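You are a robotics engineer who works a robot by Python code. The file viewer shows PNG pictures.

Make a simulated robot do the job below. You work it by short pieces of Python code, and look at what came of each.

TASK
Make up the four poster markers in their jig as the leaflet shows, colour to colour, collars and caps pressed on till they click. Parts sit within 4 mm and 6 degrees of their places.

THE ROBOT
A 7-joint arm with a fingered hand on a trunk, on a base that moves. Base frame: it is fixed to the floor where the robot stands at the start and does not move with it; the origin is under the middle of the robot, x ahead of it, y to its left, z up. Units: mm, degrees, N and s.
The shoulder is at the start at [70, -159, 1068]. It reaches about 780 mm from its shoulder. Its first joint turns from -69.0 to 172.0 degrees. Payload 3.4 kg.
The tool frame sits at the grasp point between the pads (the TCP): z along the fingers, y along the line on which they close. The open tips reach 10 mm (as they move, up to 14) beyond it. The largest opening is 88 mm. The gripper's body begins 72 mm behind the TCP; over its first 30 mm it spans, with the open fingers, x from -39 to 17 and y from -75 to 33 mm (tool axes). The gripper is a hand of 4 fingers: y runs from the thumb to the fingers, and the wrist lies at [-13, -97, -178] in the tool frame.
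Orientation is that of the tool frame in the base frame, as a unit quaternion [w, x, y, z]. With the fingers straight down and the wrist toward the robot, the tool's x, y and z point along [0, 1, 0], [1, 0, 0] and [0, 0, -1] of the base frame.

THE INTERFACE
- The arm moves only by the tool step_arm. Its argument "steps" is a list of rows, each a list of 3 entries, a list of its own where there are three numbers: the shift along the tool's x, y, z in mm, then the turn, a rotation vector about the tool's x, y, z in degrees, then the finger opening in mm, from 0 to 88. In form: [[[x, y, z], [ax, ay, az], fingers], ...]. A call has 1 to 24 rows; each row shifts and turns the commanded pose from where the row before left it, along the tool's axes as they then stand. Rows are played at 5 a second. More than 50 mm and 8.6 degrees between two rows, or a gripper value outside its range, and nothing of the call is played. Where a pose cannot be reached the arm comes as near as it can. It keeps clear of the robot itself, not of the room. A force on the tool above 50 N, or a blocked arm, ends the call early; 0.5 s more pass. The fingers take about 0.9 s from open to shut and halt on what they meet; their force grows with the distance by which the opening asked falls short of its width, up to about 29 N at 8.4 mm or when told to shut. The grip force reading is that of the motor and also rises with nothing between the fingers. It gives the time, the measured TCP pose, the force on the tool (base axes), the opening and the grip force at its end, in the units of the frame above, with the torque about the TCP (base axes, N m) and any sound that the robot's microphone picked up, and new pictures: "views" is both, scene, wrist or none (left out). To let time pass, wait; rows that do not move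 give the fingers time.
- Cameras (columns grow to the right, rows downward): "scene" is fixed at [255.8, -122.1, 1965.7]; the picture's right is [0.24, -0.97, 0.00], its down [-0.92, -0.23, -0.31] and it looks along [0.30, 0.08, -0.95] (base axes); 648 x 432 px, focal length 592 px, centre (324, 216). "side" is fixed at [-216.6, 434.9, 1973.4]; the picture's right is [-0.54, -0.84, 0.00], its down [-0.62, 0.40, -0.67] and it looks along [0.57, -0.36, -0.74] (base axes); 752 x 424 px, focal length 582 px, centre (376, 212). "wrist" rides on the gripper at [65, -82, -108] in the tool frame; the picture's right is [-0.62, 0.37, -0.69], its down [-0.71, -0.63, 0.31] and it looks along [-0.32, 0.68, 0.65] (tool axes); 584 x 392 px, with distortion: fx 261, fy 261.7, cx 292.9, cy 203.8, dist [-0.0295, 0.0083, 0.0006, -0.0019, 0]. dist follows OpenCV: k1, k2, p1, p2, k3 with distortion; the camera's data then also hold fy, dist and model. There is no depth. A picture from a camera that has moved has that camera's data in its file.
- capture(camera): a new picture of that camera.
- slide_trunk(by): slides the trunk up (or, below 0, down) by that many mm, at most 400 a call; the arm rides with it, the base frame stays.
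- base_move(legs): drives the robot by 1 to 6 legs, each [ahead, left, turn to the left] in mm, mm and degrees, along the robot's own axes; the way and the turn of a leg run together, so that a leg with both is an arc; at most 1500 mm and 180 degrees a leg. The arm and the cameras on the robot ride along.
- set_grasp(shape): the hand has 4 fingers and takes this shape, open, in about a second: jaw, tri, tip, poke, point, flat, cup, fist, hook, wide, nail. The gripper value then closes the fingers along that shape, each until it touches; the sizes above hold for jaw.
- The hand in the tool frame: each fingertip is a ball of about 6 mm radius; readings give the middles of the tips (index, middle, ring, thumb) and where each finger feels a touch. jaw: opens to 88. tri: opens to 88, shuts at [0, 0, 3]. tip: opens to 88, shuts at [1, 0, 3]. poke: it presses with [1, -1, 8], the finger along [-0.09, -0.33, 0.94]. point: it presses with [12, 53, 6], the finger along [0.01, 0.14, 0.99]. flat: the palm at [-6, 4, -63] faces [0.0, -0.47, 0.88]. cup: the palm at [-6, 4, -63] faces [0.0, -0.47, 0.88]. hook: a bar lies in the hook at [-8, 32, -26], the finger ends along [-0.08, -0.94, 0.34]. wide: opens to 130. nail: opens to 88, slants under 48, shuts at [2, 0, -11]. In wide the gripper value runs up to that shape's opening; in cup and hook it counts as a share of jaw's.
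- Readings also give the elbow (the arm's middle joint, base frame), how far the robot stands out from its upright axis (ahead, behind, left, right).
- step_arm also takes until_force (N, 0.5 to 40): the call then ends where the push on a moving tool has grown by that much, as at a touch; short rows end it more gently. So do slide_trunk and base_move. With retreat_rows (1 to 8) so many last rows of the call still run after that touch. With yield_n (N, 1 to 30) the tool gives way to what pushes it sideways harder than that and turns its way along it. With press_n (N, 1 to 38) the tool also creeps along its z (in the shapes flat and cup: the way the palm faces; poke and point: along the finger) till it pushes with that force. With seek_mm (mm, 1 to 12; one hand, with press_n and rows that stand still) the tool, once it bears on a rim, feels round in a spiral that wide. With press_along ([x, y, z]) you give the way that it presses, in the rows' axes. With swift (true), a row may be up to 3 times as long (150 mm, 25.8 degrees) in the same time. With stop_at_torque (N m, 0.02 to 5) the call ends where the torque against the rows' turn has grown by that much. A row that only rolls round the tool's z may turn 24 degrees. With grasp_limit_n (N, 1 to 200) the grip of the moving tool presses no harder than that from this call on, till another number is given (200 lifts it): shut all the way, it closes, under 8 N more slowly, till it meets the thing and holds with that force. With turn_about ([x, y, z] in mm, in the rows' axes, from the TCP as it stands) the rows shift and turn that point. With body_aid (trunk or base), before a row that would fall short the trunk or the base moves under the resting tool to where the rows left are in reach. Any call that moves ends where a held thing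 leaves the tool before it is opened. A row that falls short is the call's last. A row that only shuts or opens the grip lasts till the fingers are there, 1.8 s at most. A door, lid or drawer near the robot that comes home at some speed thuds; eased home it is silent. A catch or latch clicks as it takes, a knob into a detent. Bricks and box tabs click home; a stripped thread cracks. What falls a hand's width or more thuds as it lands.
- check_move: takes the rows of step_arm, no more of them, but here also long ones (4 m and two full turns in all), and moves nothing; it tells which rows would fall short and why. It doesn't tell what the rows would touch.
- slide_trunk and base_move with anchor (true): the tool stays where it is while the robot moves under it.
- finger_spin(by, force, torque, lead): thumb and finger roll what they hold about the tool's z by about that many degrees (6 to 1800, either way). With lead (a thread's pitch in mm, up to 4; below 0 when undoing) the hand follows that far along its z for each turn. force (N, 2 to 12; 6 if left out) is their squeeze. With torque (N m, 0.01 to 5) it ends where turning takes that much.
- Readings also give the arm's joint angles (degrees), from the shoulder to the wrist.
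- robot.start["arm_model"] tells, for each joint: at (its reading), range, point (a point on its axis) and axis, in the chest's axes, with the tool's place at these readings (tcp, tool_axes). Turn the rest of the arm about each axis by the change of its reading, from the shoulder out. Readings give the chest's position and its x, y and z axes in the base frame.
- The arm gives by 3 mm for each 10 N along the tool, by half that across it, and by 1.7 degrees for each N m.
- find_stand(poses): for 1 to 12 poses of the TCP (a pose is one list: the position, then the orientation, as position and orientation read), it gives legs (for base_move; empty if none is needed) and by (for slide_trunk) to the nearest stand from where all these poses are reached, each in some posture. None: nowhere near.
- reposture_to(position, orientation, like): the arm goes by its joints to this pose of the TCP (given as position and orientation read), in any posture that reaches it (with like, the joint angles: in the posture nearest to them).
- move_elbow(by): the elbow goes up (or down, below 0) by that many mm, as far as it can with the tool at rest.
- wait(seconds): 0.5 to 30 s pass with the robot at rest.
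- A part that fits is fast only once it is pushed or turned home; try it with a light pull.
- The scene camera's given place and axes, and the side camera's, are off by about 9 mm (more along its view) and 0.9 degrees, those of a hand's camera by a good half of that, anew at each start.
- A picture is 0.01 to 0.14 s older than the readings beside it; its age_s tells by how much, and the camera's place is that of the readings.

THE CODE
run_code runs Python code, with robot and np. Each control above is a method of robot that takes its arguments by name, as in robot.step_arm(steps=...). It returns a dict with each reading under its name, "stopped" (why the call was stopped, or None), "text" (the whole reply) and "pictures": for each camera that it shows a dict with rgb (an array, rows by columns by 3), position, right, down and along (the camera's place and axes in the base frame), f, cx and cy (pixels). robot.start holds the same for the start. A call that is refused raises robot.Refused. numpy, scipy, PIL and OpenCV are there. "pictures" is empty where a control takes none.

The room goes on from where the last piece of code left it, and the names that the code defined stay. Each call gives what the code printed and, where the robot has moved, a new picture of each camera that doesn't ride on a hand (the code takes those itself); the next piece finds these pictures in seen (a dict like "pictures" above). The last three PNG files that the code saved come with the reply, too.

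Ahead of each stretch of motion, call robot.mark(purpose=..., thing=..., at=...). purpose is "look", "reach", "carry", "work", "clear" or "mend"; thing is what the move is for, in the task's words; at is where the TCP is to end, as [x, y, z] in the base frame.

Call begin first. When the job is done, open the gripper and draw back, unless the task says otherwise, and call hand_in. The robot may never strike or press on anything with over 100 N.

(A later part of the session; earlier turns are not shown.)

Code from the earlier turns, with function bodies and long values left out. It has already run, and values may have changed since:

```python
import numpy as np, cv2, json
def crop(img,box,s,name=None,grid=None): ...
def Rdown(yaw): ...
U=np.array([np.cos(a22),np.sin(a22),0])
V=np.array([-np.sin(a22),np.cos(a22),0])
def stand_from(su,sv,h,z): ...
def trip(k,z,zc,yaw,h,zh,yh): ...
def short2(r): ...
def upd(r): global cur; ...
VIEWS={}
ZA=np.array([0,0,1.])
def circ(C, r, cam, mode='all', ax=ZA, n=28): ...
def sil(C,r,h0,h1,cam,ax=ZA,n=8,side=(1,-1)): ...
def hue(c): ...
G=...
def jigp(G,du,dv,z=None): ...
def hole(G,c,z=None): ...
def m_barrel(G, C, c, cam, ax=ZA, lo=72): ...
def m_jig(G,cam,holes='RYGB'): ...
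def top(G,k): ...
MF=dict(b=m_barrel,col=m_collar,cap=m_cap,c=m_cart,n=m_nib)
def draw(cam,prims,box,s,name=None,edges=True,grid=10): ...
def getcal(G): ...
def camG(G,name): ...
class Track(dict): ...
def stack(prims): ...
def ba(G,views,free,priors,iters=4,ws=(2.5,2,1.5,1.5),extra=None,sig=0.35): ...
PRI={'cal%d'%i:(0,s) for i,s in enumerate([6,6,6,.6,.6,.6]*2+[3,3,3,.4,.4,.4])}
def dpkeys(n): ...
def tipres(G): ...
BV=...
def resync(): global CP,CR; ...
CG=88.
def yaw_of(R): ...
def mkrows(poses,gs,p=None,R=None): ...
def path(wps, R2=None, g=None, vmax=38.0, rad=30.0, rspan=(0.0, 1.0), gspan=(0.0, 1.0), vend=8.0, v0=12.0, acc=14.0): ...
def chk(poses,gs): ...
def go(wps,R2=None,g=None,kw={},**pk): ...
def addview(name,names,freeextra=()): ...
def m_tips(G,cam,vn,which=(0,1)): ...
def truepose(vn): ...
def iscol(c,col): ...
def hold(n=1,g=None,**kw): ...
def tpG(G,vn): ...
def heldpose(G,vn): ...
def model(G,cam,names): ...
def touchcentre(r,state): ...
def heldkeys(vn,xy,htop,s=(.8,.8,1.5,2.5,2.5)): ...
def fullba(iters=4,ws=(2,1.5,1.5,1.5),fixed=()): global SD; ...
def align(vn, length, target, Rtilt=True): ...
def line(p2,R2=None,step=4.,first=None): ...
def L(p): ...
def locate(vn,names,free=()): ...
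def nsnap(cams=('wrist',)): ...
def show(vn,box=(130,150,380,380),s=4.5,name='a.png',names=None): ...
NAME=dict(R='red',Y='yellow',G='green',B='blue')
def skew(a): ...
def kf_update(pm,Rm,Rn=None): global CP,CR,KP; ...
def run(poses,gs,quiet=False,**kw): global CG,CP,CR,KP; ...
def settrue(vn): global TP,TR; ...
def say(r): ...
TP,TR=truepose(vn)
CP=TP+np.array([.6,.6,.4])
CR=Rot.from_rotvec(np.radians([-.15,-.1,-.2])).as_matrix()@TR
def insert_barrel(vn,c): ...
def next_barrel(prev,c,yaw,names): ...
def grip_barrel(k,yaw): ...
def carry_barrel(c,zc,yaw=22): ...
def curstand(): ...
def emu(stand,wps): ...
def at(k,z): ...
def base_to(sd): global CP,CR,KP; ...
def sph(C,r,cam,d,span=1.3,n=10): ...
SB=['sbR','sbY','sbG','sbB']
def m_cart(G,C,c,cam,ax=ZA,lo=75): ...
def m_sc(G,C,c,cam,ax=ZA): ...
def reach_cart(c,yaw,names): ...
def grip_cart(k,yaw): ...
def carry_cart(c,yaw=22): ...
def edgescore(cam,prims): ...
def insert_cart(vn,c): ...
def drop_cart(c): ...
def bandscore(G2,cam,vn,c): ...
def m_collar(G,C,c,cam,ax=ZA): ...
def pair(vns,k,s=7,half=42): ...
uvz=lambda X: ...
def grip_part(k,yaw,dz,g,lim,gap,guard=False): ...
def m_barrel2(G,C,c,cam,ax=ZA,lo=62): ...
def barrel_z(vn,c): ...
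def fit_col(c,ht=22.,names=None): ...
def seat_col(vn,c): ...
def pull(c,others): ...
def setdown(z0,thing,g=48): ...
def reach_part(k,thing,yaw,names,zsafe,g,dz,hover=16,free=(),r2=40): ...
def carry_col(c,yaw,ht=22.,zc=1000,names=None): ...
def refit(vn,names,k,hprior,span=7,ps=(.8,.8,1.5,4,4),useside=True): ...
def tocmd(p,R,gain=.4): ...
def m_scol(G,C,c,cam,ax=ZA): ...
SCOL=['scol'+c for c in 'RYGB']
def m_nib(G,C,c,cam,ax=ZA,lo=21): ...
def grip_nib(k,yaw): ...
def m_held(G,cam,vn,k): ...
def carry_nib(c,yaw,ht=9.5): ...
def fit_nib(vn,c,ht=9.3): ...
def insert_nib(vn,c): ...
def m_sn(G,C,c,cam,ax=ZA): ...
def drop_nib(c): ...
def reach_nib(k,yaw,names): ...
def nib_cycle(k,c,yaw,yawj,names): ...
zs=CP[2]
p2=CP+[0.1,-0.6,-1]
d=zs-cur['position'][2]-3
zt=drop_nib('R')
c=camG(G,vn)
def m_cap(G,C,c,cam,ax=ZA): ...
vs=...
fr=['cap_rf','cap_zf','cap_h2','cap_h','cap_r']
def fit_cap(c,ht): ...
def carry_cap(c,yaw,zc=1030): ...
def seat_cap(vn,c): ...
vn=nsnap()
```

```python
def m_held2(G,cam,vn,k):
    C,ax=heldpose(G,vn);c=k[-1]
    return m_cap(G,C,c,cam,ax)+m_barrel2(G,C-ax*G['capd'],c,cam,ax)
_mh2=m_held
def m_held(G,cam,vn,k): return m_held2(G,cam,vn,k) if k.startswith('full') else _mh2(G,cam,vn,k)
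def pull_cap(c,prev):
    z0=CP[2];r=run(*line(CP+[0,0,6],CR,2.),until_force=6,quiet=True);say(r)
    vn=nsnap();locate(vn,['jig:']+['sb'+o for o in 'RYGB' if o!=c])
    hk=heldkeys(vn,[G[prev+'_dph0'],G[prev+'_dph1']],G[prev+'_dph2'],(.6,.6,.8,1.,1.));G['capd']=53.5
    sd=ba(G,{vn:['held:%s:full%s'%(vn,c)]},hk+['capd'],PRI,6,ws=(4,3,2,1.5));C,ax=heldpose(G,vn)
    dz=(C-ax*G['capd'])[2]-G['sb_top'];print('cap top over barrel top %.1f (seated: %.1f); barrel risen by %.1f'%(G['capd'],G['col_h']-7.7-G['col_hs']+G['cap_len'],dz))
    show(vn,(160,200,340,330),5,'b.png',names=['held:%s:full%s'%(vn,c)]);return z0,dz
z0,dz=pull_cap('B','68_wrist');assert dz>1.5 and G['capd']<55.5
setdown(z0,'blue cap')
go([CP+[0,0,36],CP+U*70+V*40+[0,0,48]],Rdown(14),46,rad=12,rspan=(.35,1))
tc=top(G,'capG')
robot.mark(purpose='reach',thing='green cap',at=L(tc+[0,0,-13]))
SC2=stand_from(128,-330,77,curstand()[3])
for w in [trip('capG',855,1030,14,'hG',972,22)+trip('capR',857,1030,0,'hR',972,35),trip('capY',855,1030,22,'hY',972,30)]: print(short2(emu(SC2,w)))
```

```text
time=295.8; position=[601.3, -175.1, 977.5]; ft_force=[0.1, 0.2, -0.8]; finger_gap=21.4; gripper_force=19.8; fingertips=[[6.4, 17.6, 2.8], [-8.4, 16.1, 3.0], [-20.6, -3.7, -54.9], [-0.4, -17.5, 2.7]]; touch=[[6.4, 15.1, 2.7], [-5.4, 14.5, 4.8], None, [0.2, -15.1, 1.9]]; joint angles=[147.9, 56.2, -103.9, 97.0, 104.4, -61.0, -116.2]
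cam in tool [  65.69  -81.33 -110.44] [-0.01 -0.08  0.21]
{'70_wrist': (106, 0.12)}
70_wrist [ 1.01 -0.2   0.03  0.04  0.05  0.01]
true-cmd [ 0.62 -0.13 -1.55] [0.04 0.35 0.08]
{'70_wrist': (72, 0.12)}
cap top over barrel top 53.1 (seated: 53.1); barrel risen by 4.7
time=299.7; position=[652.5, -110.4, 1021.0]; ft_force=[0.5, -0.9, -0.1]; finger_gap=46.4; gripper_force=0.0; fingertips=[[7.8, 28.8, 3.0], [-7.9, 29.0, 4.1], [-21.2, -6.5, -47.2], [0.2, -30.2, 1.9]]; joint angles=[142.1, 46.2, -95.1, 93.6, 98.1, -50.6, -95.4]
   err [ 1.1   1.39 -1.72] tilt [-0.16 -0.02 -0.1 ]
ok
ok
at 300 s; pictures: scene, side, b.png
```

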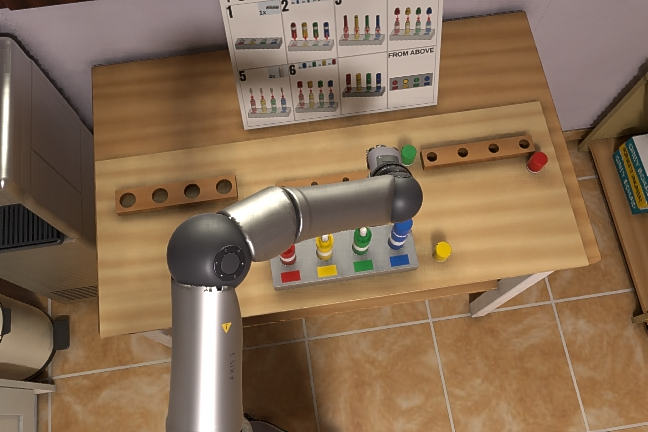

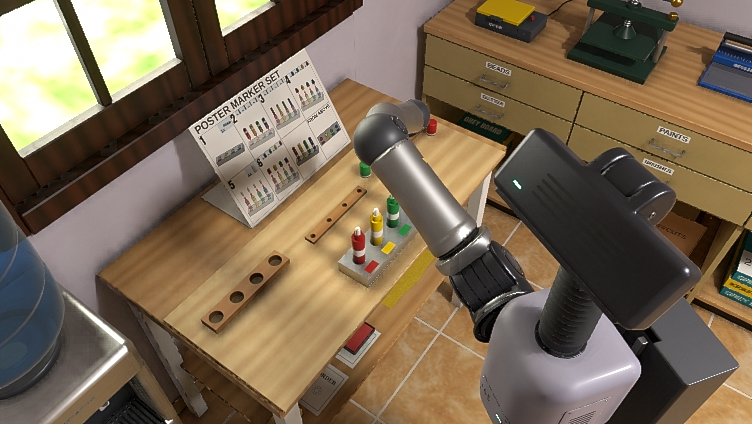

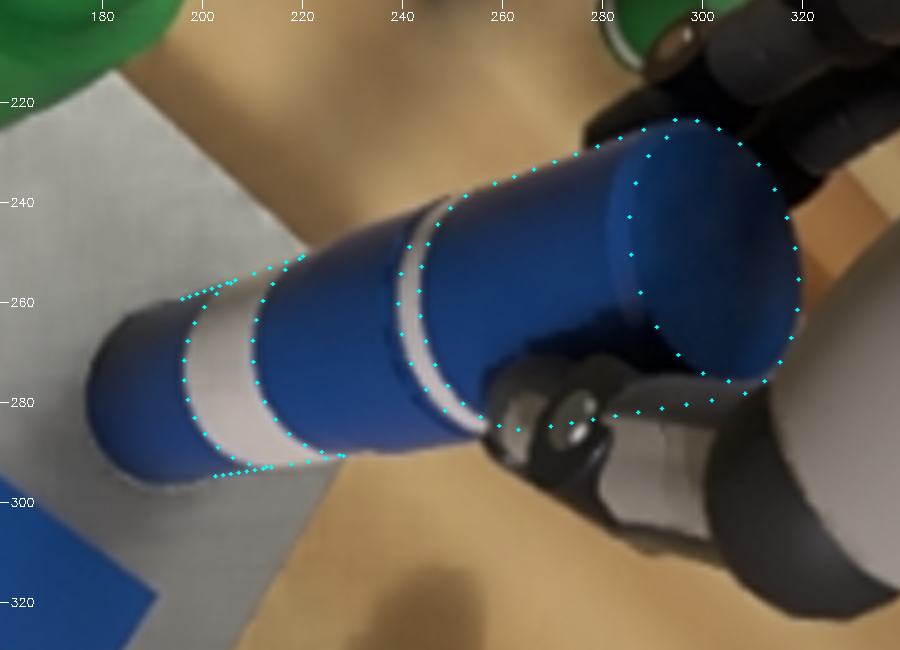

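```python
tc=top(G,'capR')
robot.mark(purpose='reach',thing='red cap',at=L(tc+[0,0,-10.5]))
base_to(SC2)
go([tc+[0,0,85],tc+[0,0,16]],Rdown(0),46,rad=45,rspan=(0,.85))
vn=nsnap();locate(vn,['capR']);d=TR.T@(tc-TP);print('top in tool',d);show(vn,(130,150,380,380),3.5,'c.png');assert np.hypot(*d[:2])<4
grip_part('capR',0,-10.5,42,20,(19,30),guard=True)
vn=carry_cap('R',35,zc=1034)
```

```text
base (77.0, -292.0, 76.8, 1207.8) stopped None err [ 0.13  3.76 -2.82]
time=304.3; position=[840.6, -422.4, 886.8]; ft_force=[-0.5, 0.7, 0.6]; finger_gap=46.4; gripper_force=0.0; fingertips=[[7.8, 28.8, 3.0], [-7.9, 29.0, 4.1], [-21.2, -6.5, -47.2], [0.2, -30.2, 1.9]]; joint angles=[135.5, 81.1, -75.9, 48.7, 80.5, -30.7, -67.0]
   err [-0.36  1.29  2.61] tilt [ 0.16  0.16 -0.  ]
cam in tool [  67.51  -82.61 -108.28] [0.12 0.08 0.05]
{'71_wrist': (58, 0.12)}
71_wrist [ 0.29  0.96 -1.14 -0.01 -0.01  0.  ]
true-cmd [0.11 1.59 0.8 ] [ 0.12  0.14 -0.01]
top in tool [-2.3   0.11 17.47]
Traceback (most recent call last):
  File "code81", line 7, in <module>
    grip_part('capR',0,-10.5,42,20,(19,30),guard=True)
    ~~~~~~~~~^^^^^^^^^^^^^^^^^^^^^^^^^^^^^^^^^^^^^^^^^
  File "code47", line 5, in grip_part
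    assert not r['stopped'],r['text']
           ^^^^^^^^^^^^^^^^
AssertionError: time: 306.4
position: [841.1, -424.0, 860.7]
orientation: [0.0, 0.707, 0.707, 0.003]
ft_force: [0.0, 0.8, 1.4]
wrist_torque: [0.03, -0.03, 0.03]
finger_gap: 41.6
gripper_force: 0.1
shape: tri
fingertips: [[7.5, 26.0, 3.7], [-7.5, 26.7, 4.4], [-20.8, -6.3, -46.0], [0.1, -28.4, 1.5]]
touch: [[9.8, 27.8, 9.7], -, -, -]
joint angles: [136.2, 86.5, -70.2, 43.3, 73.9, -27.2, -65.7]
elbow: [521.2, -318.2, 1193.1]
joints allow a turn about the tool's z of: [10.0, -20.0]
trunk travel left (down, up): [-830.0, 10.0]
robot x, y, heading: [77.0, -292.1, 76.8]
stands out: [241.0, 259.0, 263.0, 833.0]
chest position: [78.5, -289.5, 1207.8]
chest axes: [[0.2268, 0.9739, 0.0005], [-0.9739, 0.2268, 0.002], [0.0018, -0.001, 1.0]]
stopped in row 3: the force on the tool changed by as much as was asked; the commanded pose now lies on the row's line, as far along as the tool got
at 306 s; pictures: scene, side, c.png
```

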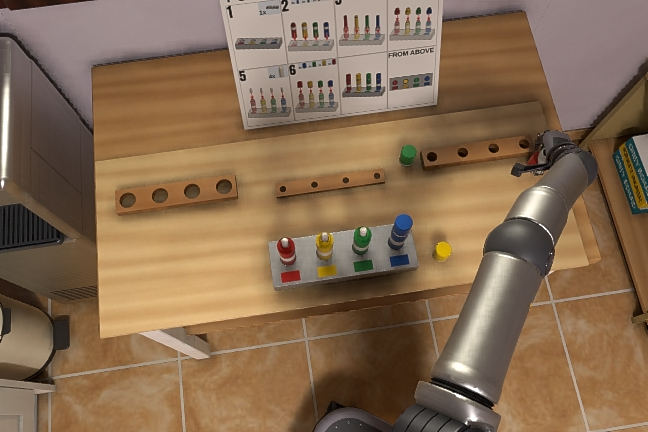

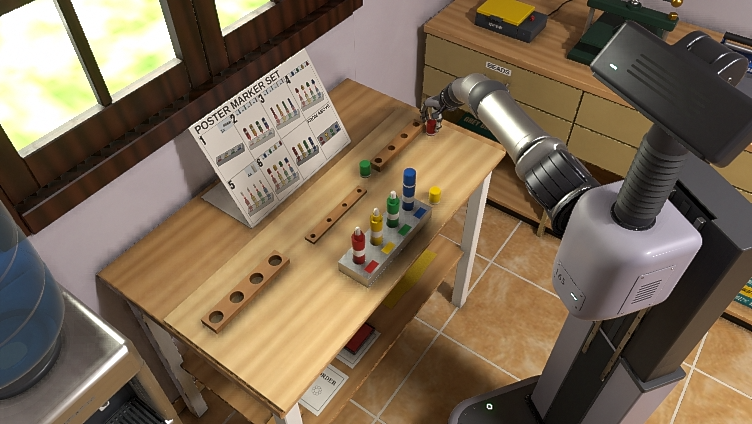

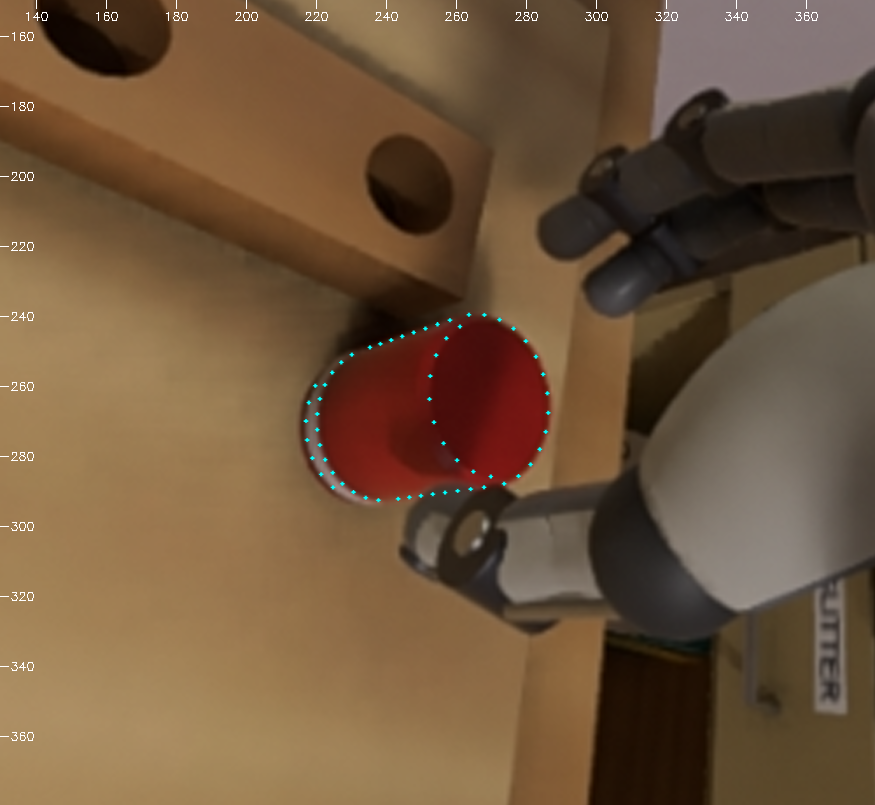

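```python
vn=nsnap();crop(VIEWS[vn]['rgb'],(160,160,360,330),4,'b.png',20)
robot.mark(purpose='mend',thing='red cap',at=L(CP+[0,0,1.5]))
r=run([(CP+[0,0,1.5],CR)],[CG])
robot.mark(purpose='reach',thing='red cap',at=L(CP))
r=hold(1,0,grasp_limit_n=20);assert 19<r['finger_gap']<30 and sum(t is not None for t in r['touch'])==3
vn=carry_cap('R',35,zc=1036)
```

```text
cam in tool [  66.56  -81.04 -108.66] [ 0.01 -0.04  0.14]
time=307.9; position=[839.8, -423.9, 860.7]; ft_force=[-0.1, 0.3, -0.5]; finger_gap=41.8; gripper_force=0.1; fingertips=[[8.0, 27.5, 2.9], [-7.5, 26.7, 4.4], [-20.8, -6.3, -46.0], [0.1, -28.4, 1.5]]; joint angles=[136.1, 85.8, -70.8, 44.7, 75.8, -27.3, -67.1]
   err [-1.22  0.25 -1.5 ] tilt [ 0.16 -0.07 -0.  ]
time=309.3; position=[839.8, -423.8, 860.5]; ft_force=[0.1, -0.5, -0.5]; mean force=[0.02, 0.21, 0.18]; finger_gap=25.1; gripper_force=14.4; fingertips=[[7.8, 16.1, 2.7], [-7.7, 15.9, 3.8], [-20.7, -6.4, -49.9], [0.1, -20.1, 2.5]]; touch=[[4.9, 13.0, 2.9], [-6.0, 13.5, 3.4], None, [-0.3, -16.0, 2.0]]; joint angles=[136.2, 85.8, -70.8, 44.7, 75.8, -27.3, -67.1]
   err [-0.87  0.26 -0.94] tilt [ 0.13 -0.06 -0.  ]
time=315.2; position=[523.2, 19.7, 1012.8]; ft_force=[-0.4, 0.2, 0.4]; finger_gap=21.4; gripper_force=14.1; fingertips=[[7.4, 15.8, 3.1], [-7.7, 15.9, 3.8], [-20.6, -3.6, -55.3], [1.7, -19.8, 2.4]]; touch=[[5.3, 13.1, 3.3], [-6.1, 13.0, 2.8], None, [1.5, -15.7, 1.7]]; joint angles=[138.9, -14.0, -42.1, 130.5, 126.5, -25.2, -97.3]
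   err [-0.68 -0.38 -2.9 ] tilt [-0.05 -0.1   0.13]
cam in tool [  66.67  -81.73 -108.49] [ 0.   -0.14  0.04]
{'73_wrist': (188, 0.25)}
start 1854.8086715527593 [-0.01 -0.49 11.11  1.66  0.69]
{'73_wrist': (224, 0.25)}
73_wrist [-1.1   0.78  0.7  -0.15  0.04 -0.03] held [ 0.22 -0.41 11.03  0.42  0.56] sd [0.26 0.37 0.54 0.43 0.52]
{'73_wrist': (31, 0.37)}
collar - hole [ 0.15 -0.05 98.94] foot - collar top [-2.42  0.06 18.85] axis [0.15 0.87]
true-cmd [-1.29  0.55 -0.64] [-0.14  0.    0.06]
at 315 s; pictures: scene, side, b.png, a.png
```

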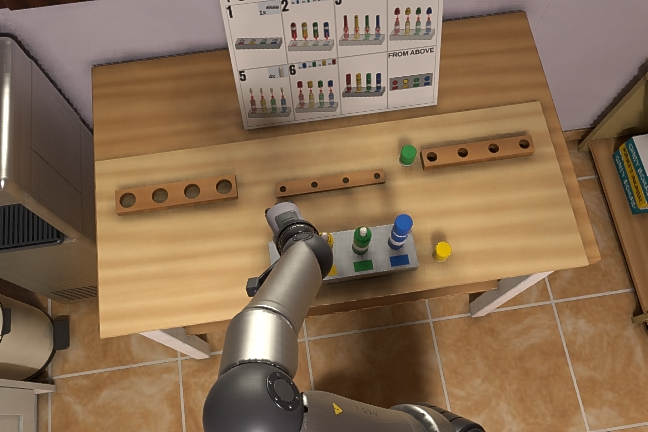

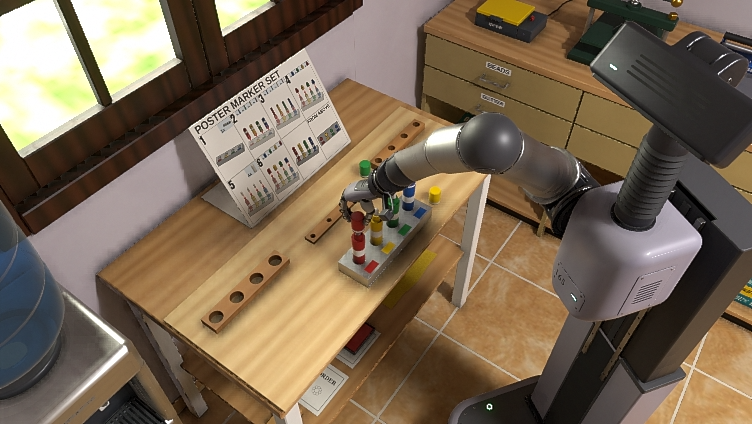

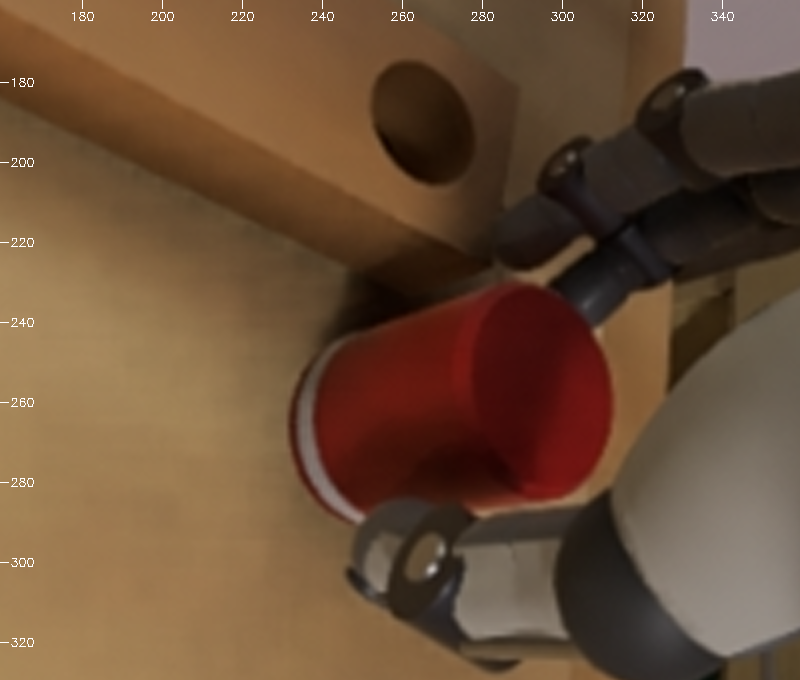

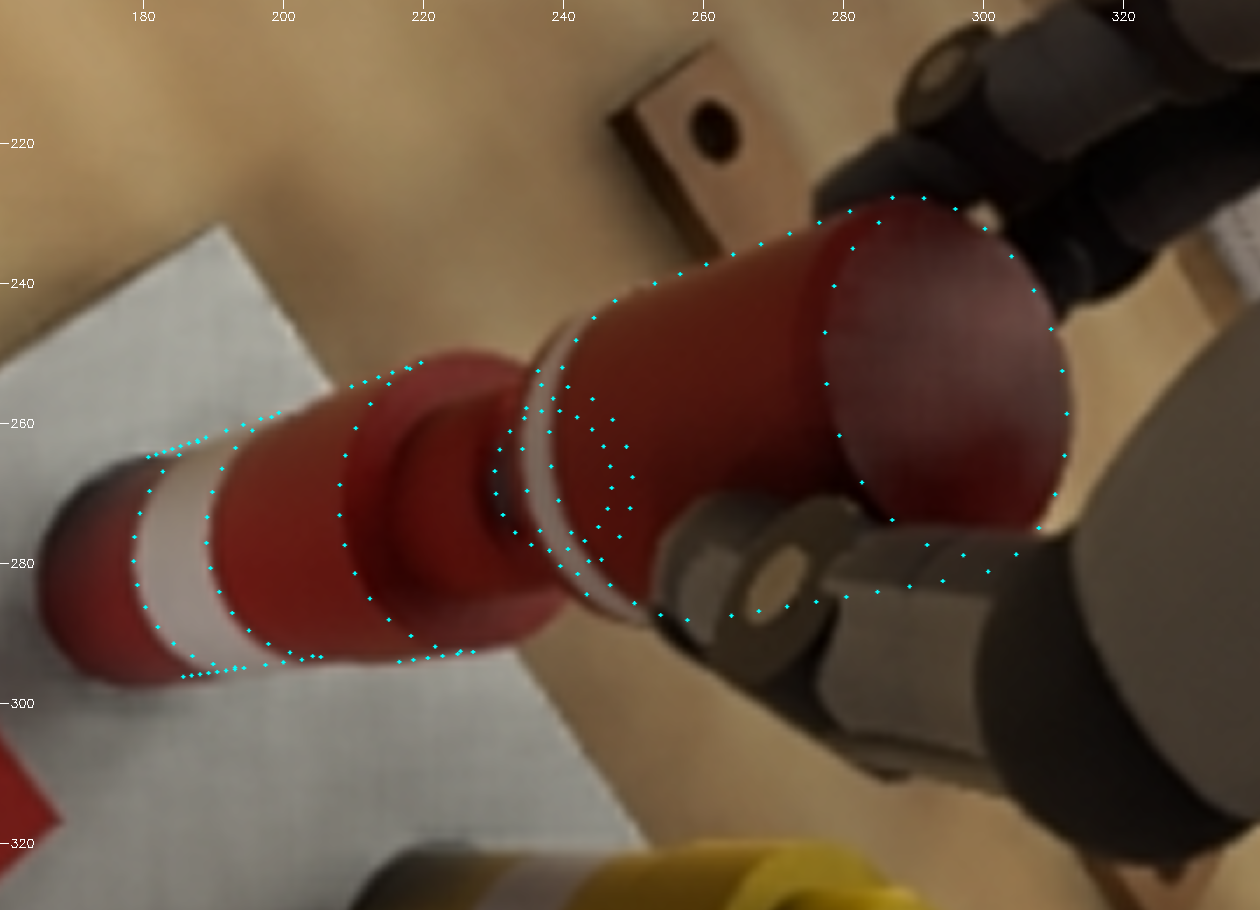

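```python
prev=vn;r=seat_cap(vn,'R');assert r.get('heard')
z0,dz=pull_cap('R',prev);assert dz>1.5 and G['capd']<55
setdown(z0,'red cap')
vn=reach_part('capG','green cap',18,['capG'],1022,46,-11,r2=60)
grip_part('capG',18,-11,44,20,(19,30))
vn=carry_cap('G',24,zc=1034)
```

```text
true-cmd [-1.29  0.55 -0.64] [-0.14  0.    0.06]
stopped=stopped in row 15: the force on the tool changed by as much as was asked; the commanded pose now lies on the row's line, as far along as the tool got; time=318.8; position=[524.6, 20.8, 979.7]; ft_force=[0.6, -1.1, 2.2]; finger_gap=20.9; gripper_force=20.2; fingertips=[[8.2, 15.5, 3.1], [-6.8, 15.9, 2.5], [-20.6, -3.6, -55.3], [-0.3, -19.7, 2.0]]; touch=[[7.1, 12.4, 2.5], [-5.0, 13.1, 4.5], None, [0.6, -15.8, 2.4]]; joint angles=[129.4, -14.7, -43.4, 129.5, 136.3, -32.1, -100.8]; heard=snap
   err [-0.36  1.09 11.29] tilt [ 0.15  0.15 -0.1 ]
foot below collar top 15.211611590493021 heard snap
time=320.0; position=[524.9, 20.3, 982.5]; ft_force=[0.2, 0.1, -0.8]; finger_gap=19.9; gripper_force=14.6; fingertips=[[8.2, 15.5, 3.1], [-6.9, 15.6, 3.8], [-20.6, -3.6, -55.3], [1.9, -19.9, 2.1]]; touch=[[6.1, 13.2, 2.6], [-5.9, 13.6, 4.0], None, [0.8, -15.8, 3.5]]; joint angles=[130.3, -14.8, -43.4, 129.7, 135.2, -31.6, -100.4]
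cam in tool [  65.75  -81.14 -109.23] [-0.08 -0.01  0.04]
{'74_wrist': (78, 0.12)}
74_wrist [-0.44  0.2  -0.36 -0.02  0.    0.07]
true-cmd [-0.49  0.39 -1.94] [ 0.01  0.17 -0.  ]
{'74_wrist': (64, 0.12)}
cap top over barrel top 52.4 (seated: 53.1); barrel risen by 3.8
time=326.0; position=[796.1, -165.2, 883.2]; ft_force=[-0.5, 0.3, -0.2]; finger_gap=45.9; gripper_force=0.0; fingertips=[[7.1, 29.2, 3.5], [-7.4, 29.3, 2.9], [-20.9, -6.2, -46.2], [0.1, -29.9, 3.2]]; joint angles=[118.9, 49.6, -49.4, 77.4, 108.4, -23.2, -96.4]
   err [ 1.18 -2.   -0.99] tilt [0.16 0.03 0.14]
cam in tool [  67.2   -83.37 -110.15] [-0.02 -0.09  0.05]
{'75_wrist': (52, 0.12)}
75_wrist [-0.24  0.17  0.03 -0.01 -0.01  0.  ]
true-cmd [ 0.73 -1.45 -0.62] [0.13 0.01 0.14]
top in tool [ 1.99 -0.33 15.05]
time=328.4; position=[794.7, -162.6, 857.2]; ft_force=[-0.8, 0.6, -0.2]; mean force=[-0.02, 0.08, 0.17]; finger_gap=21.8; gripper_force=20.5; fingertips=[[6.6, 17.6, 4.1], [-7.6, 16.6, 3.0], [-20.7, -6.6, -49.0], [0.2, -17.5, 2.2]]; touch=[[7.0, 14.9, 3.4], [-6.2, 14.7, 3.6], None, [0.7, -14.3, 2.1]]; joint angles=[113.2, 52.3, -43.4, 74.0, 112.4, -21.9, -100.4]
   err [ 0.05 -0.02 -0.16] tilt [0.19 0.03 0.18]
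time=332.0; position=[576.8, -112.5, 1011.8]; ft_force=[0.7, -0.5, -0.4]; finger_gap=20.4; gripper_force=20.0; fingertips=[[6.9, 16.9, 3.5], [-8.0, 15.2, 3.2], [-21.1, -3.7, -54.6], [0.2, -17.5, 2.2]]; touch=[[7.1, 13.9, 3.0], [-6.5, 13.4, 3.2], None, [0.6, -14.1, 3.4]]; joint angles=[137.7, -0.3, -61.1, 137.3, 126.8, -36.3, -109.2]
   err [ 0.51 -2.1  -0.6 ] tilt [ 0.12  0.19 -0.17]
cam in tool [  66.05  -82.63 -109.4 ] [ 0.15 -0.05  0.26]
{'76_wrist': (283, 0.37)}
start 1889.858681914316 [ 0.79  1.23 15.75  0.78  0.14]
{'76_wrist': (320, 0.25)}
76_wrist [-0.45 -0.48 -0.62 -0.15  0.18 -0.05] held [ 0.83  0.88 15.53  1.2   0.95] sd [0.26 0.38 0.56 0.5  0.48]
{'76_wrist': (39, 0.12)}
collar - hole [-0.13 -0.47 98.94] foot - collar top [ 0.34 -2.15 21.03] axis [0.76 1.5 ]
true-cmd [-0.05 -2.16 -1.11] [-0.05  0.36 -0.21]
at 332 s; pictures: scene, side, b.png, c.png, a.png
```

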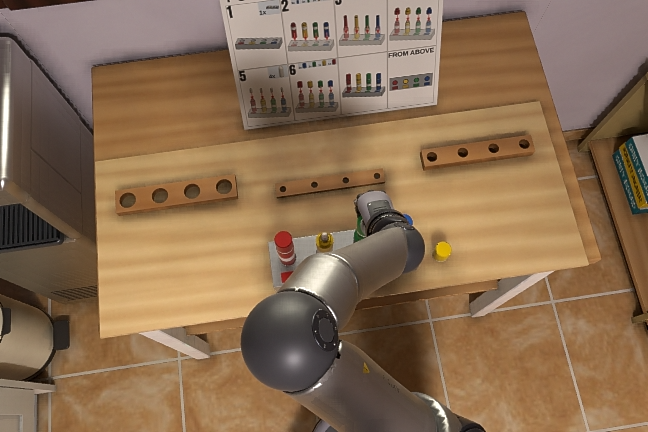

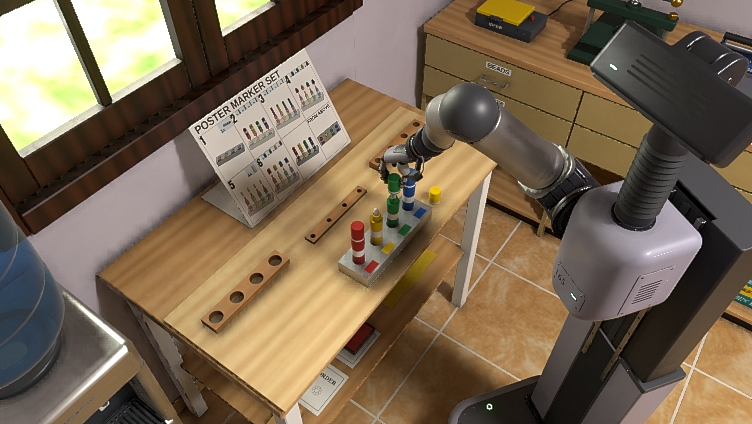

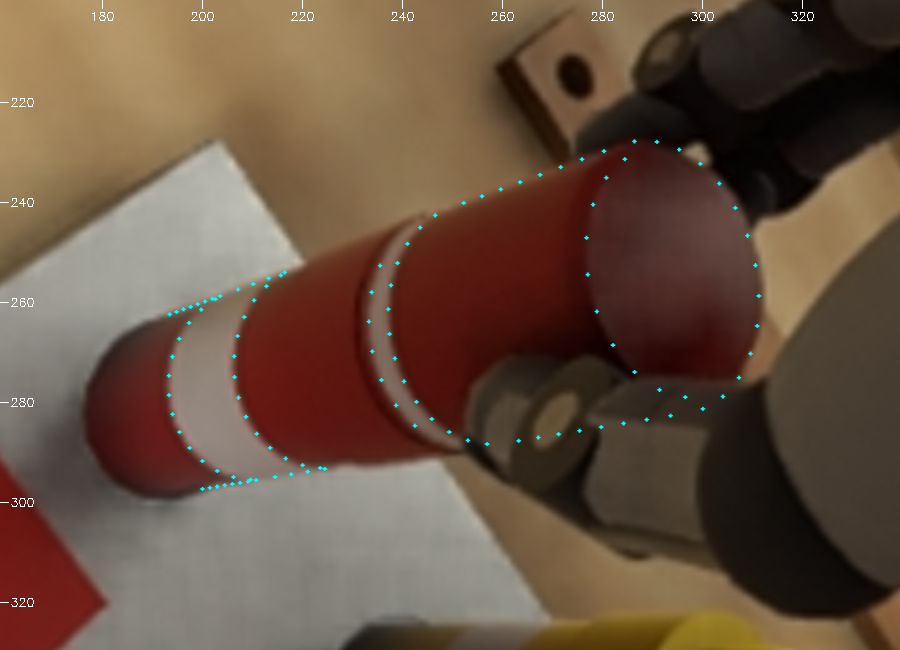

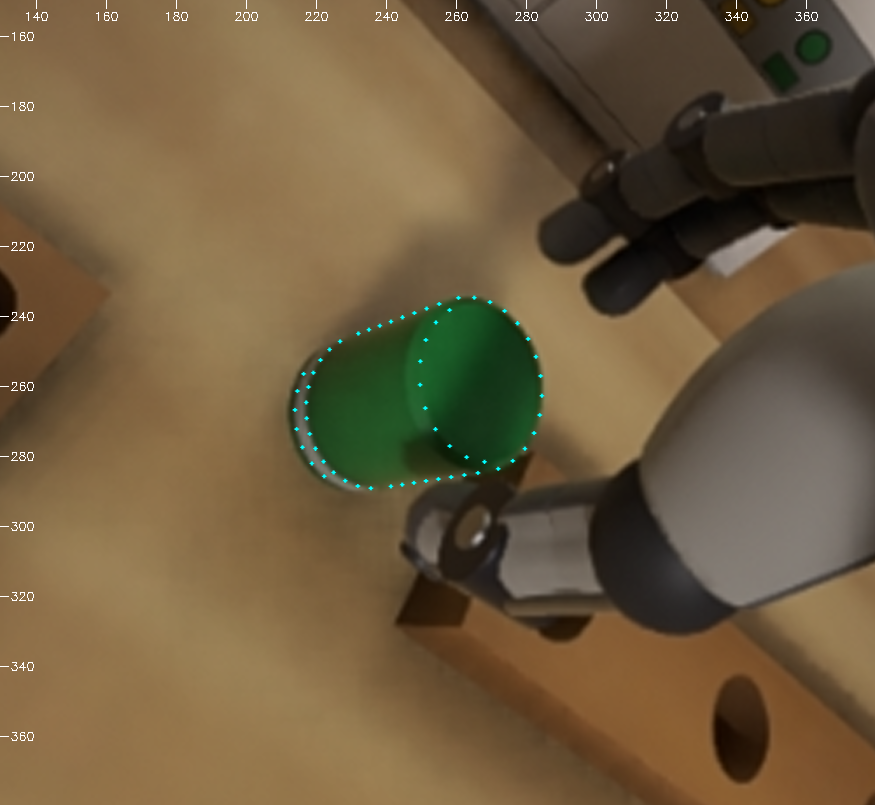

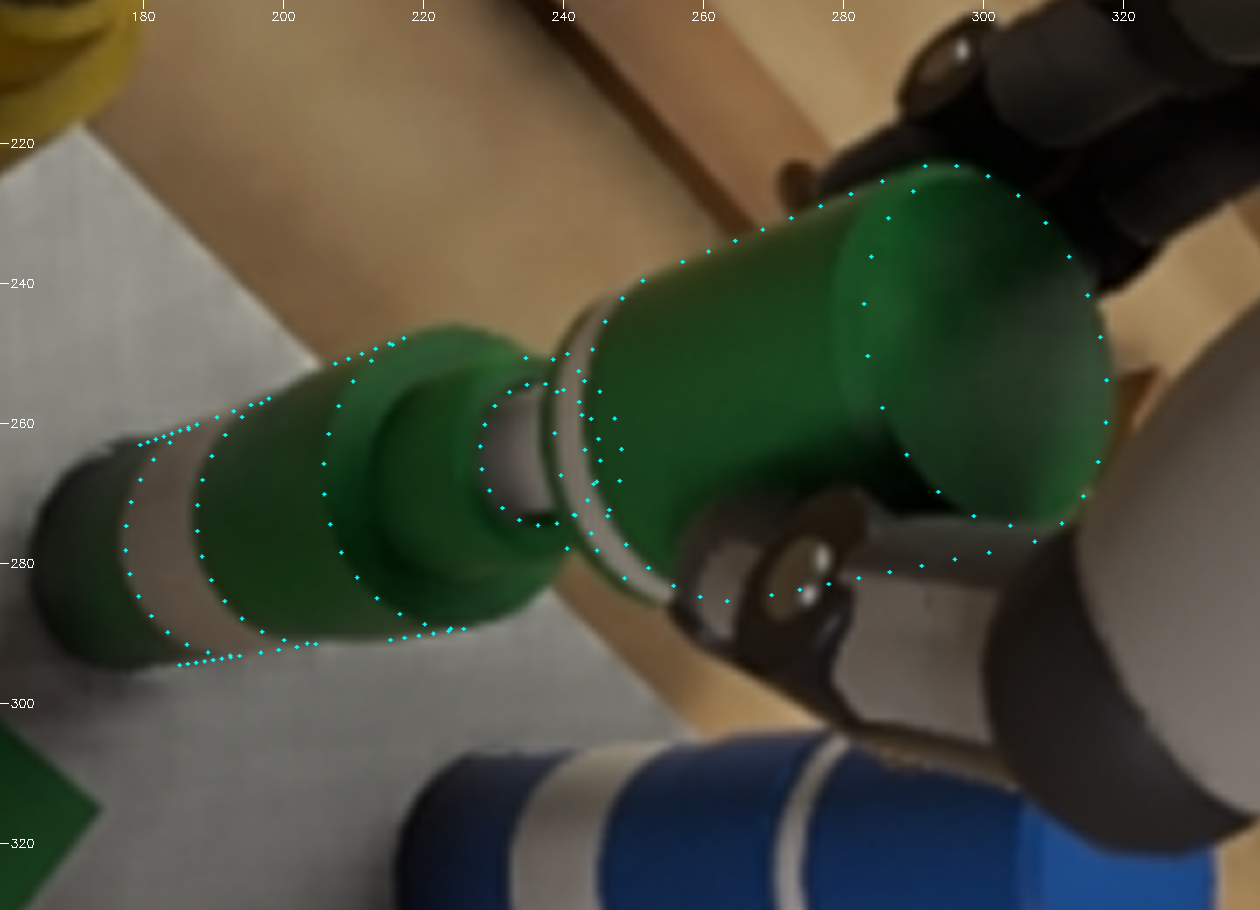

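```python
import inspect
prev=vn;r=seat_cap(vn,'G');print(r['text'][:900])
```

```text
true-cmd [-0.05 -2.16 -1.11] [-0.05  0.36 -0.21]
stopped=stopped in row 15: the force on the tool changed by as much as was asked; the commanded pose now lies on the row's line, as far along as the tool got; time=335.6; position=[574.8, -109.1, 975.4]; ft_force=[0.7, 0.9, 2.6]; finger_gap=20.6; gripper_force=20.0; fingertips=[[6.8, 16.6, 3.8], [-8.0, 15.2, 3.2], [-21.1, -3.7, -54.6], [1.4, -17.8, 1.8]]; touch=[[6.8, 13.8, 3.1], [-5.5, 13.2, 3.1], None, [2.1, -15.0, 2.9]]; joint angles=[129.2, 2.8, -57.3, 136.7, 138.8, -42.9, -115.1]; heard=snap
   err [-0.86  1.59 11.33] tilt [-0.32  0.03 -0.05]
foot below collar top 15.167227969578448 heard snap
time: 335.6
position: [574.8, -109.1, 975.4]
orientation: [-0.002, 0.546, 0.838, 0.011]
ft_force: [0.7, 0.9, 2.6]
wrist_torque: [-0.05, 0.04, -0.01]
finger_gap: 20.6
gripper_force: 20.0
shape: tri
fingertips: [[6.8, 16.6, 3.8], [-8.0, 15.2, 3.2], [-21.1, -3.7, -54.6], [1.4, -17.8, 1.8]]
touch: [[6.8, 13.8, 3.1], [-5.5, 13.2, 3.1], -, [2.1, -15.0, 2.9]]
joint angles: [129.2, 2.8, -57.3, 136.7, 138.8, -42.9, -115.1]
elbow: [336.9, -45.2, 1373.7]
joints allow a turn about the tool's z of: [200.0, -230.0]
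trunk travel left (down, up): [-831.0, 9.0]
robot x, y, heading: [77.0, -292.1, 76.8]
stands out: [370.0, 259.0, 263.0, 492.0]
chest position: [78.9, -288.9, 1208.0]
chest axes: [[0.2268, 0.9739, -0.0002], [-0.9739, 0.2268, 0.0012], [0.0012, -0.0001, 1.0]]
heard: snap
stopped in row 15: the force on the tool changed by as much as was asked; the commanded pose now lies on the row's line, as
at 336 s; pictures: scene, side
```

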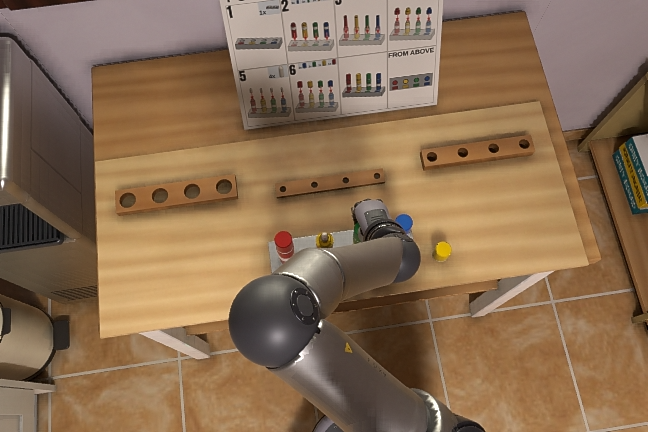

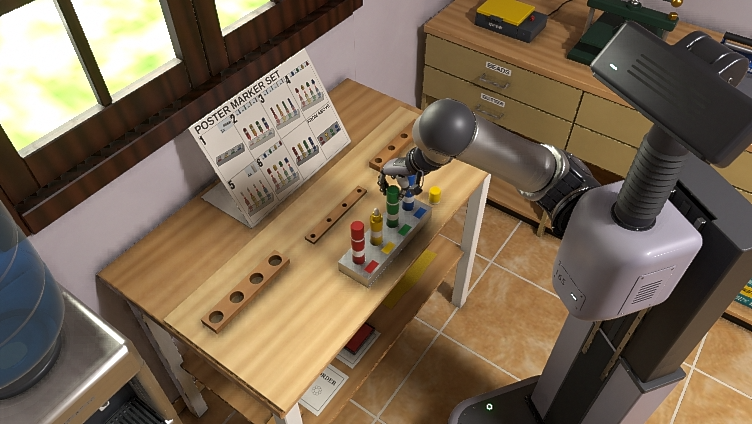

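```python
z0,dz=pull_cap('G',prev);print(z0,dz)
```

```text
time=336.7; position=[573.5, -109.7, 978.0]; ft_force=[0.2, -0.3, -1.3]; finger_gap=20.7; gripper_force=20.1; fingertips=[[6.6, 17.3, 3.2], [-8.0, 15.2, 3.2], [-21.1, -3.7, -54.6], [1.4, -18.7, 2.0]]; touch=[[6.9, 14.1, 2.7], [-5.5, 13.3, 4.2], None, [1.7, -15.3, 2.1]]; joint angles=[130.0, 2.3, -57.6, 136.8, 137.9, -42.3, -114.6]
cam in tool [  65.42  -81.1  -108.64] [-0.03 -0.16  0.21]
{'77_wrist': (156, 0.12)}
77_wrist [ 1.64  0.06  0.17 -0.05  0.01  0.09]
true-cmd [ 0.07  0.52 -1.51] [-0.24  0.12 -0.09]
{'77_wrist': (72, 0.12)}
cap top over barrel top 52.6 (seated: 53.1); barrel risen by 4.1
975.3988680332034 4.130787852425897
at 337 s; pictures: scene, side, b.png
```

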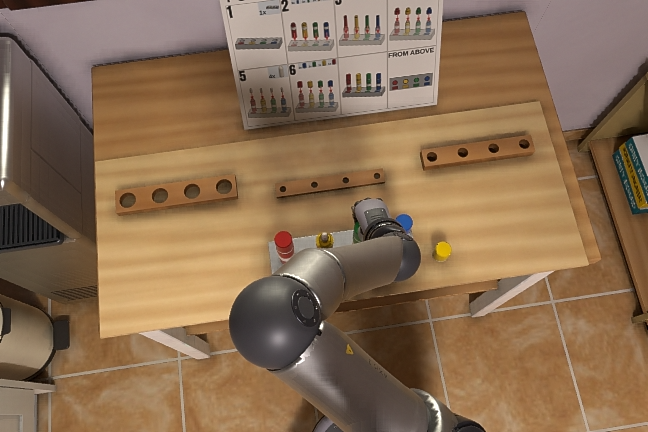

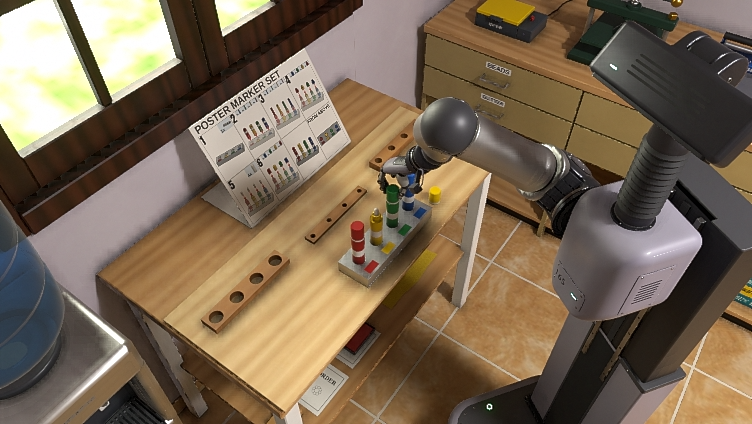

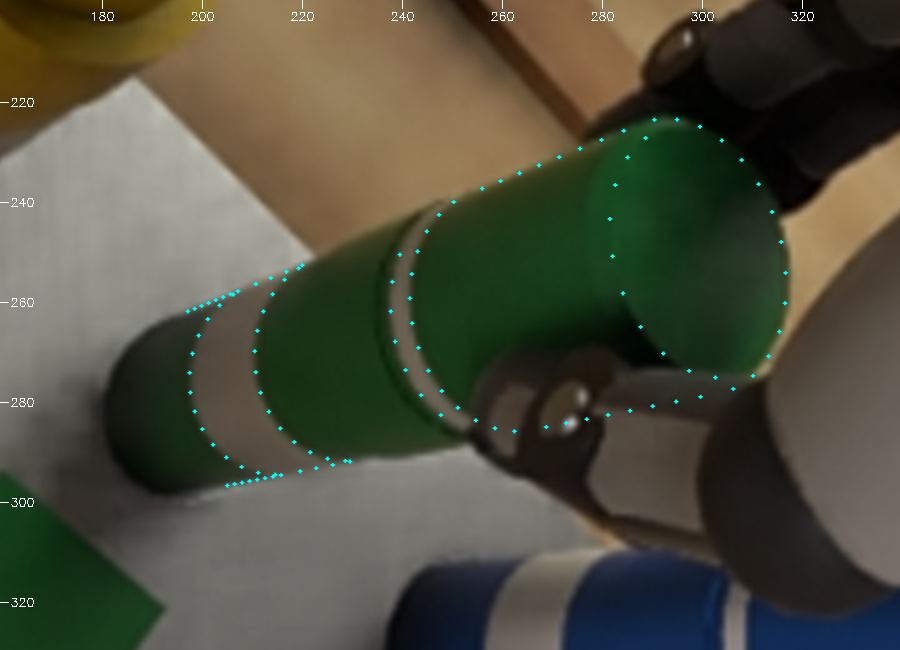

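```python
setdown(z0,'green cap')
uv=lambda p:np.round([np.dot(p[:2],U[:2]),np.dot(p[:2],V[:2]),p[2]],1)
for c in 'RYGB': print(c,uv(hole(G,c)))
tc=top(G,'capY');print('capY',uv(tc),'TCP',uv(CP))
ps,gs=path([np.r_[CP[:2],1026],np.r_[tc[:2],1018],tc+[0,0,16]],Rdown(22),46,rad=[20,25],rspan=(.1,.8),gspan=(.15,1))
for (p,R),g in zip(ps,gs): print(uv(p),round(g,1))
print(chk(ps,gs))
```

```text
R [ 493.2 -177.7  863.6]
Y [ 493.2 -247.7  863.6]
G [ 493.1 -317.8  863.6]
B [ 493.1 -387.8  863.6]
capY [ 464.  -475.   868.2] TCP [ 492.2 -317.3  975.4]
[ 492.2 -317.3  987.9] 48
[ 492.1 -318.  1012.6] 48
[ 487.1 -346.  1024.5] 46
[ 480.8 -380.8 1022.8] 46
[ 474.6 -415.7 1021. ] 46
[ 468.4 -450.5 1019.2] 46
[ 464.  -474.6  998.5] 46
[ 464.  -475.   963.1] 46
[ 464.  -475.   930.7] 46
[ 464.  -475.   906.7] 46
[ 464.  -475.   891.2] 46
[ 464.  -475.   884.2] 46
True
at 339 s; pictures: scene, side
```

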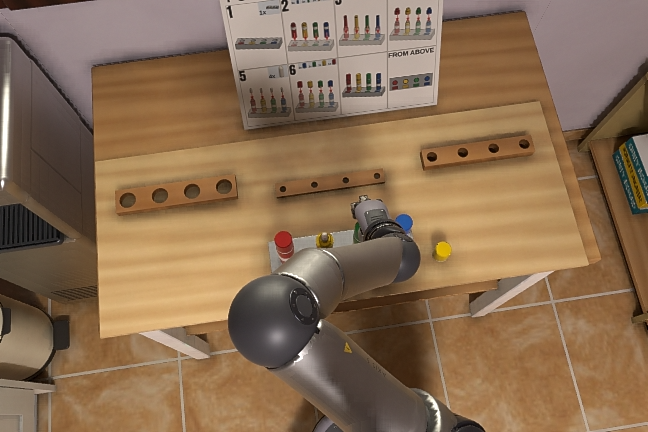

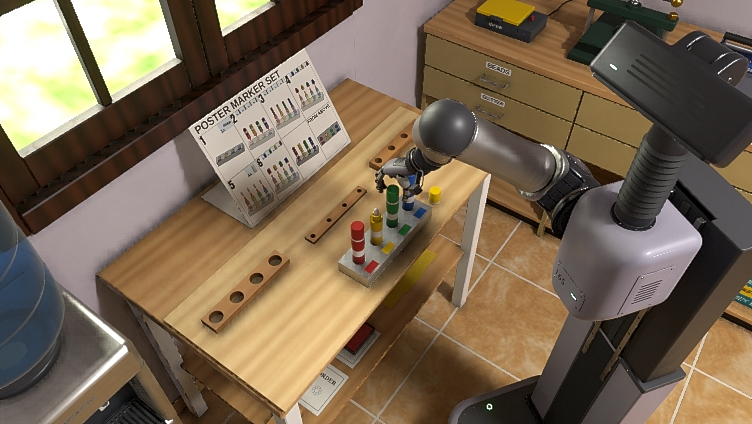

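```python
vn=reach_part('capY','yellow cap',22,['capY'],1026,46,-12,r2=25)
```

```text
time=341.8; position=[609.8, -268.3, 886.5]; ft_force=[0.3, -0.6, -0.5]; finger_gap=45.7; gripper_force=0.1; fingertips=[[8.2, 29.3, 2.3], [-6.7, 29.4, 2.6], [-20.6, -6.6, -47.0], [0.2, -29.9, 3.4]]; joint angles=[132.7, 45.7, -67.8, 124.7, 137.0, -54.1, -145.0]
   err [ 1.68 -1.72  2.31] tilt [ 0.1  -0.06  0.02]
cam in tool [  66.02  -82.23 -109.66] [-0.06 -0.01  0.07]
{'78_wrist': (47, 0.12)}
78_wrist [ 0.76  0.01 -0.41  0.02 -0.02 -0.  ]
true-cmd [ 2.08 -1.37  1.21] [ 0.13 -0.07  0.  ]
top in tool [ 2.48 -1.66 17.9 ]
at 342 s; pictures: scene, side, c.png
```

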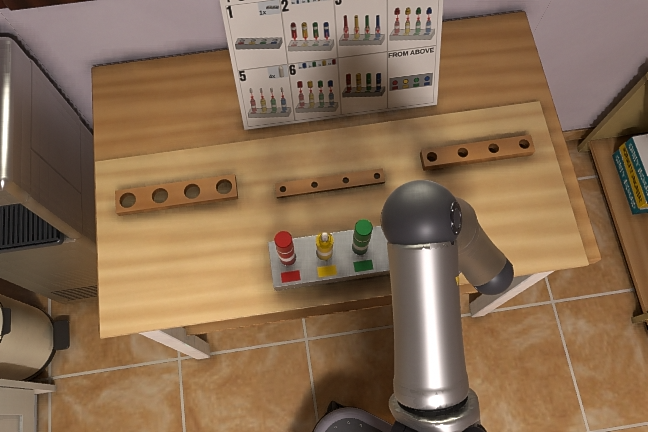

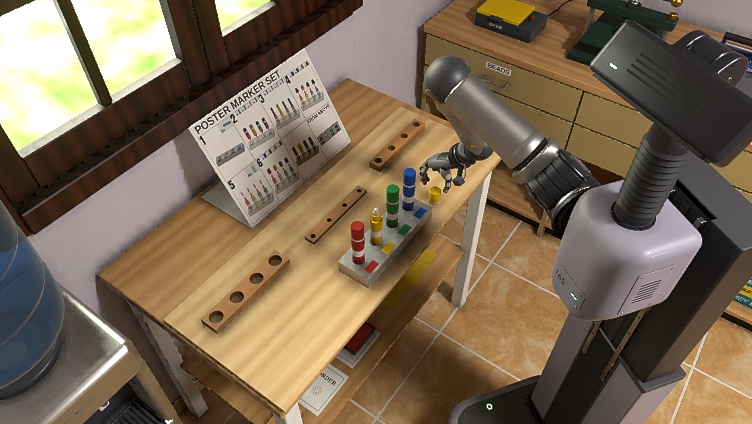

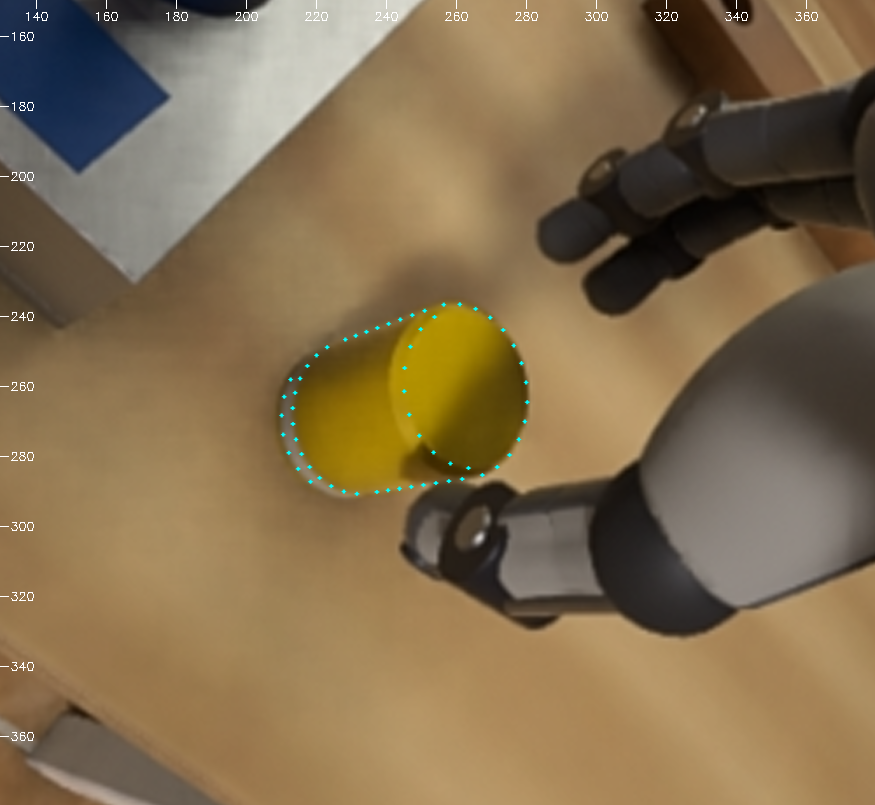

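```python
grip_part('capY',22,-12,44,20,(19,30))
h=top(G,'scolY');ht=G['cap_top']-cur['position'][2]+3;print('ht',ht,'cap_len',G['cap_len'])
zc=1042
wps=[np.r_[CP[:2],zc],np.r_[h[:2],zc],np.r_[h[:2],G['sn_top']+G['cap_len']-ht+3+3]]
ps,gs=path(wps,Rdown(30),rad=[55,16],rspan=(.3,.9),v0=8,acc=10)
for (p,R),g in zip(ps,gs): print(uv(p),'foot z',round(p[2]-(G['cap_len']-ht+3),1))
print(chk(ps,gs))
```

```text
time=344.3; position=[606.7, -267.6, 855.9]; ft_force=[-1.3, 0.3, -0.2]; mean force=[0.18, -0.02, 0.01]; finger_gap=23.6; gripper_force=13.6; fingertips=[[6.6, 16.5, 3.8], [-6.5, 16.1, 3.0], [-21.5, -6.7, -49.2], [0.0, -19.1, 1.6]]; touch=[[6.0, 13.9, 3.5], [-4.9, 12.7, 2.6], None, [0.4, -15.4, 2.1]]; joint angles=[129.4, 51.0, -62.1, 121.7, 141.4, -54.4, -149.7]
   err [-0.49 -1.28  0.13] tilt [0.2  0.01 0.02]
ht 15.286047003395197 cap_len 40.186047003395174
[ 463.2 -474.4  865.7] foot z 837.8
[ 463.2 -474.4  885.2] foot z 857.3
[ 463.2 -474.4  914.4] foot z 886.5
[ 463.2 -474.4  951.1] foot z 923.2
[ 463.2 -474.3  988.4] foot z 960.5
[ 464.5 -464.5 1023.7] foot z 995.8
[ 468.8 -432.9 1041. ] foot z 1013.1
[ 473.7 -396.  1042. ] foot z 1014.1
[ 478.6 -359.1 1042. ] foot z 1014.1
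[ 483.6 -322.1 1042. ] foot z 1014.1
[ 488.  -289.1 1042. ] foot z 1014.1
[ 491.5 -262.8 1041.9] foot z 1014.0
[ 493.4 -248.9 1030.5] foot z 1002.6
[ 493.4 -248.5 1017.5] foot z 989.6
[ 493.4 -248.5 1011.1] foot z 983.2
True
at 344 s; pictures: scene, side
```

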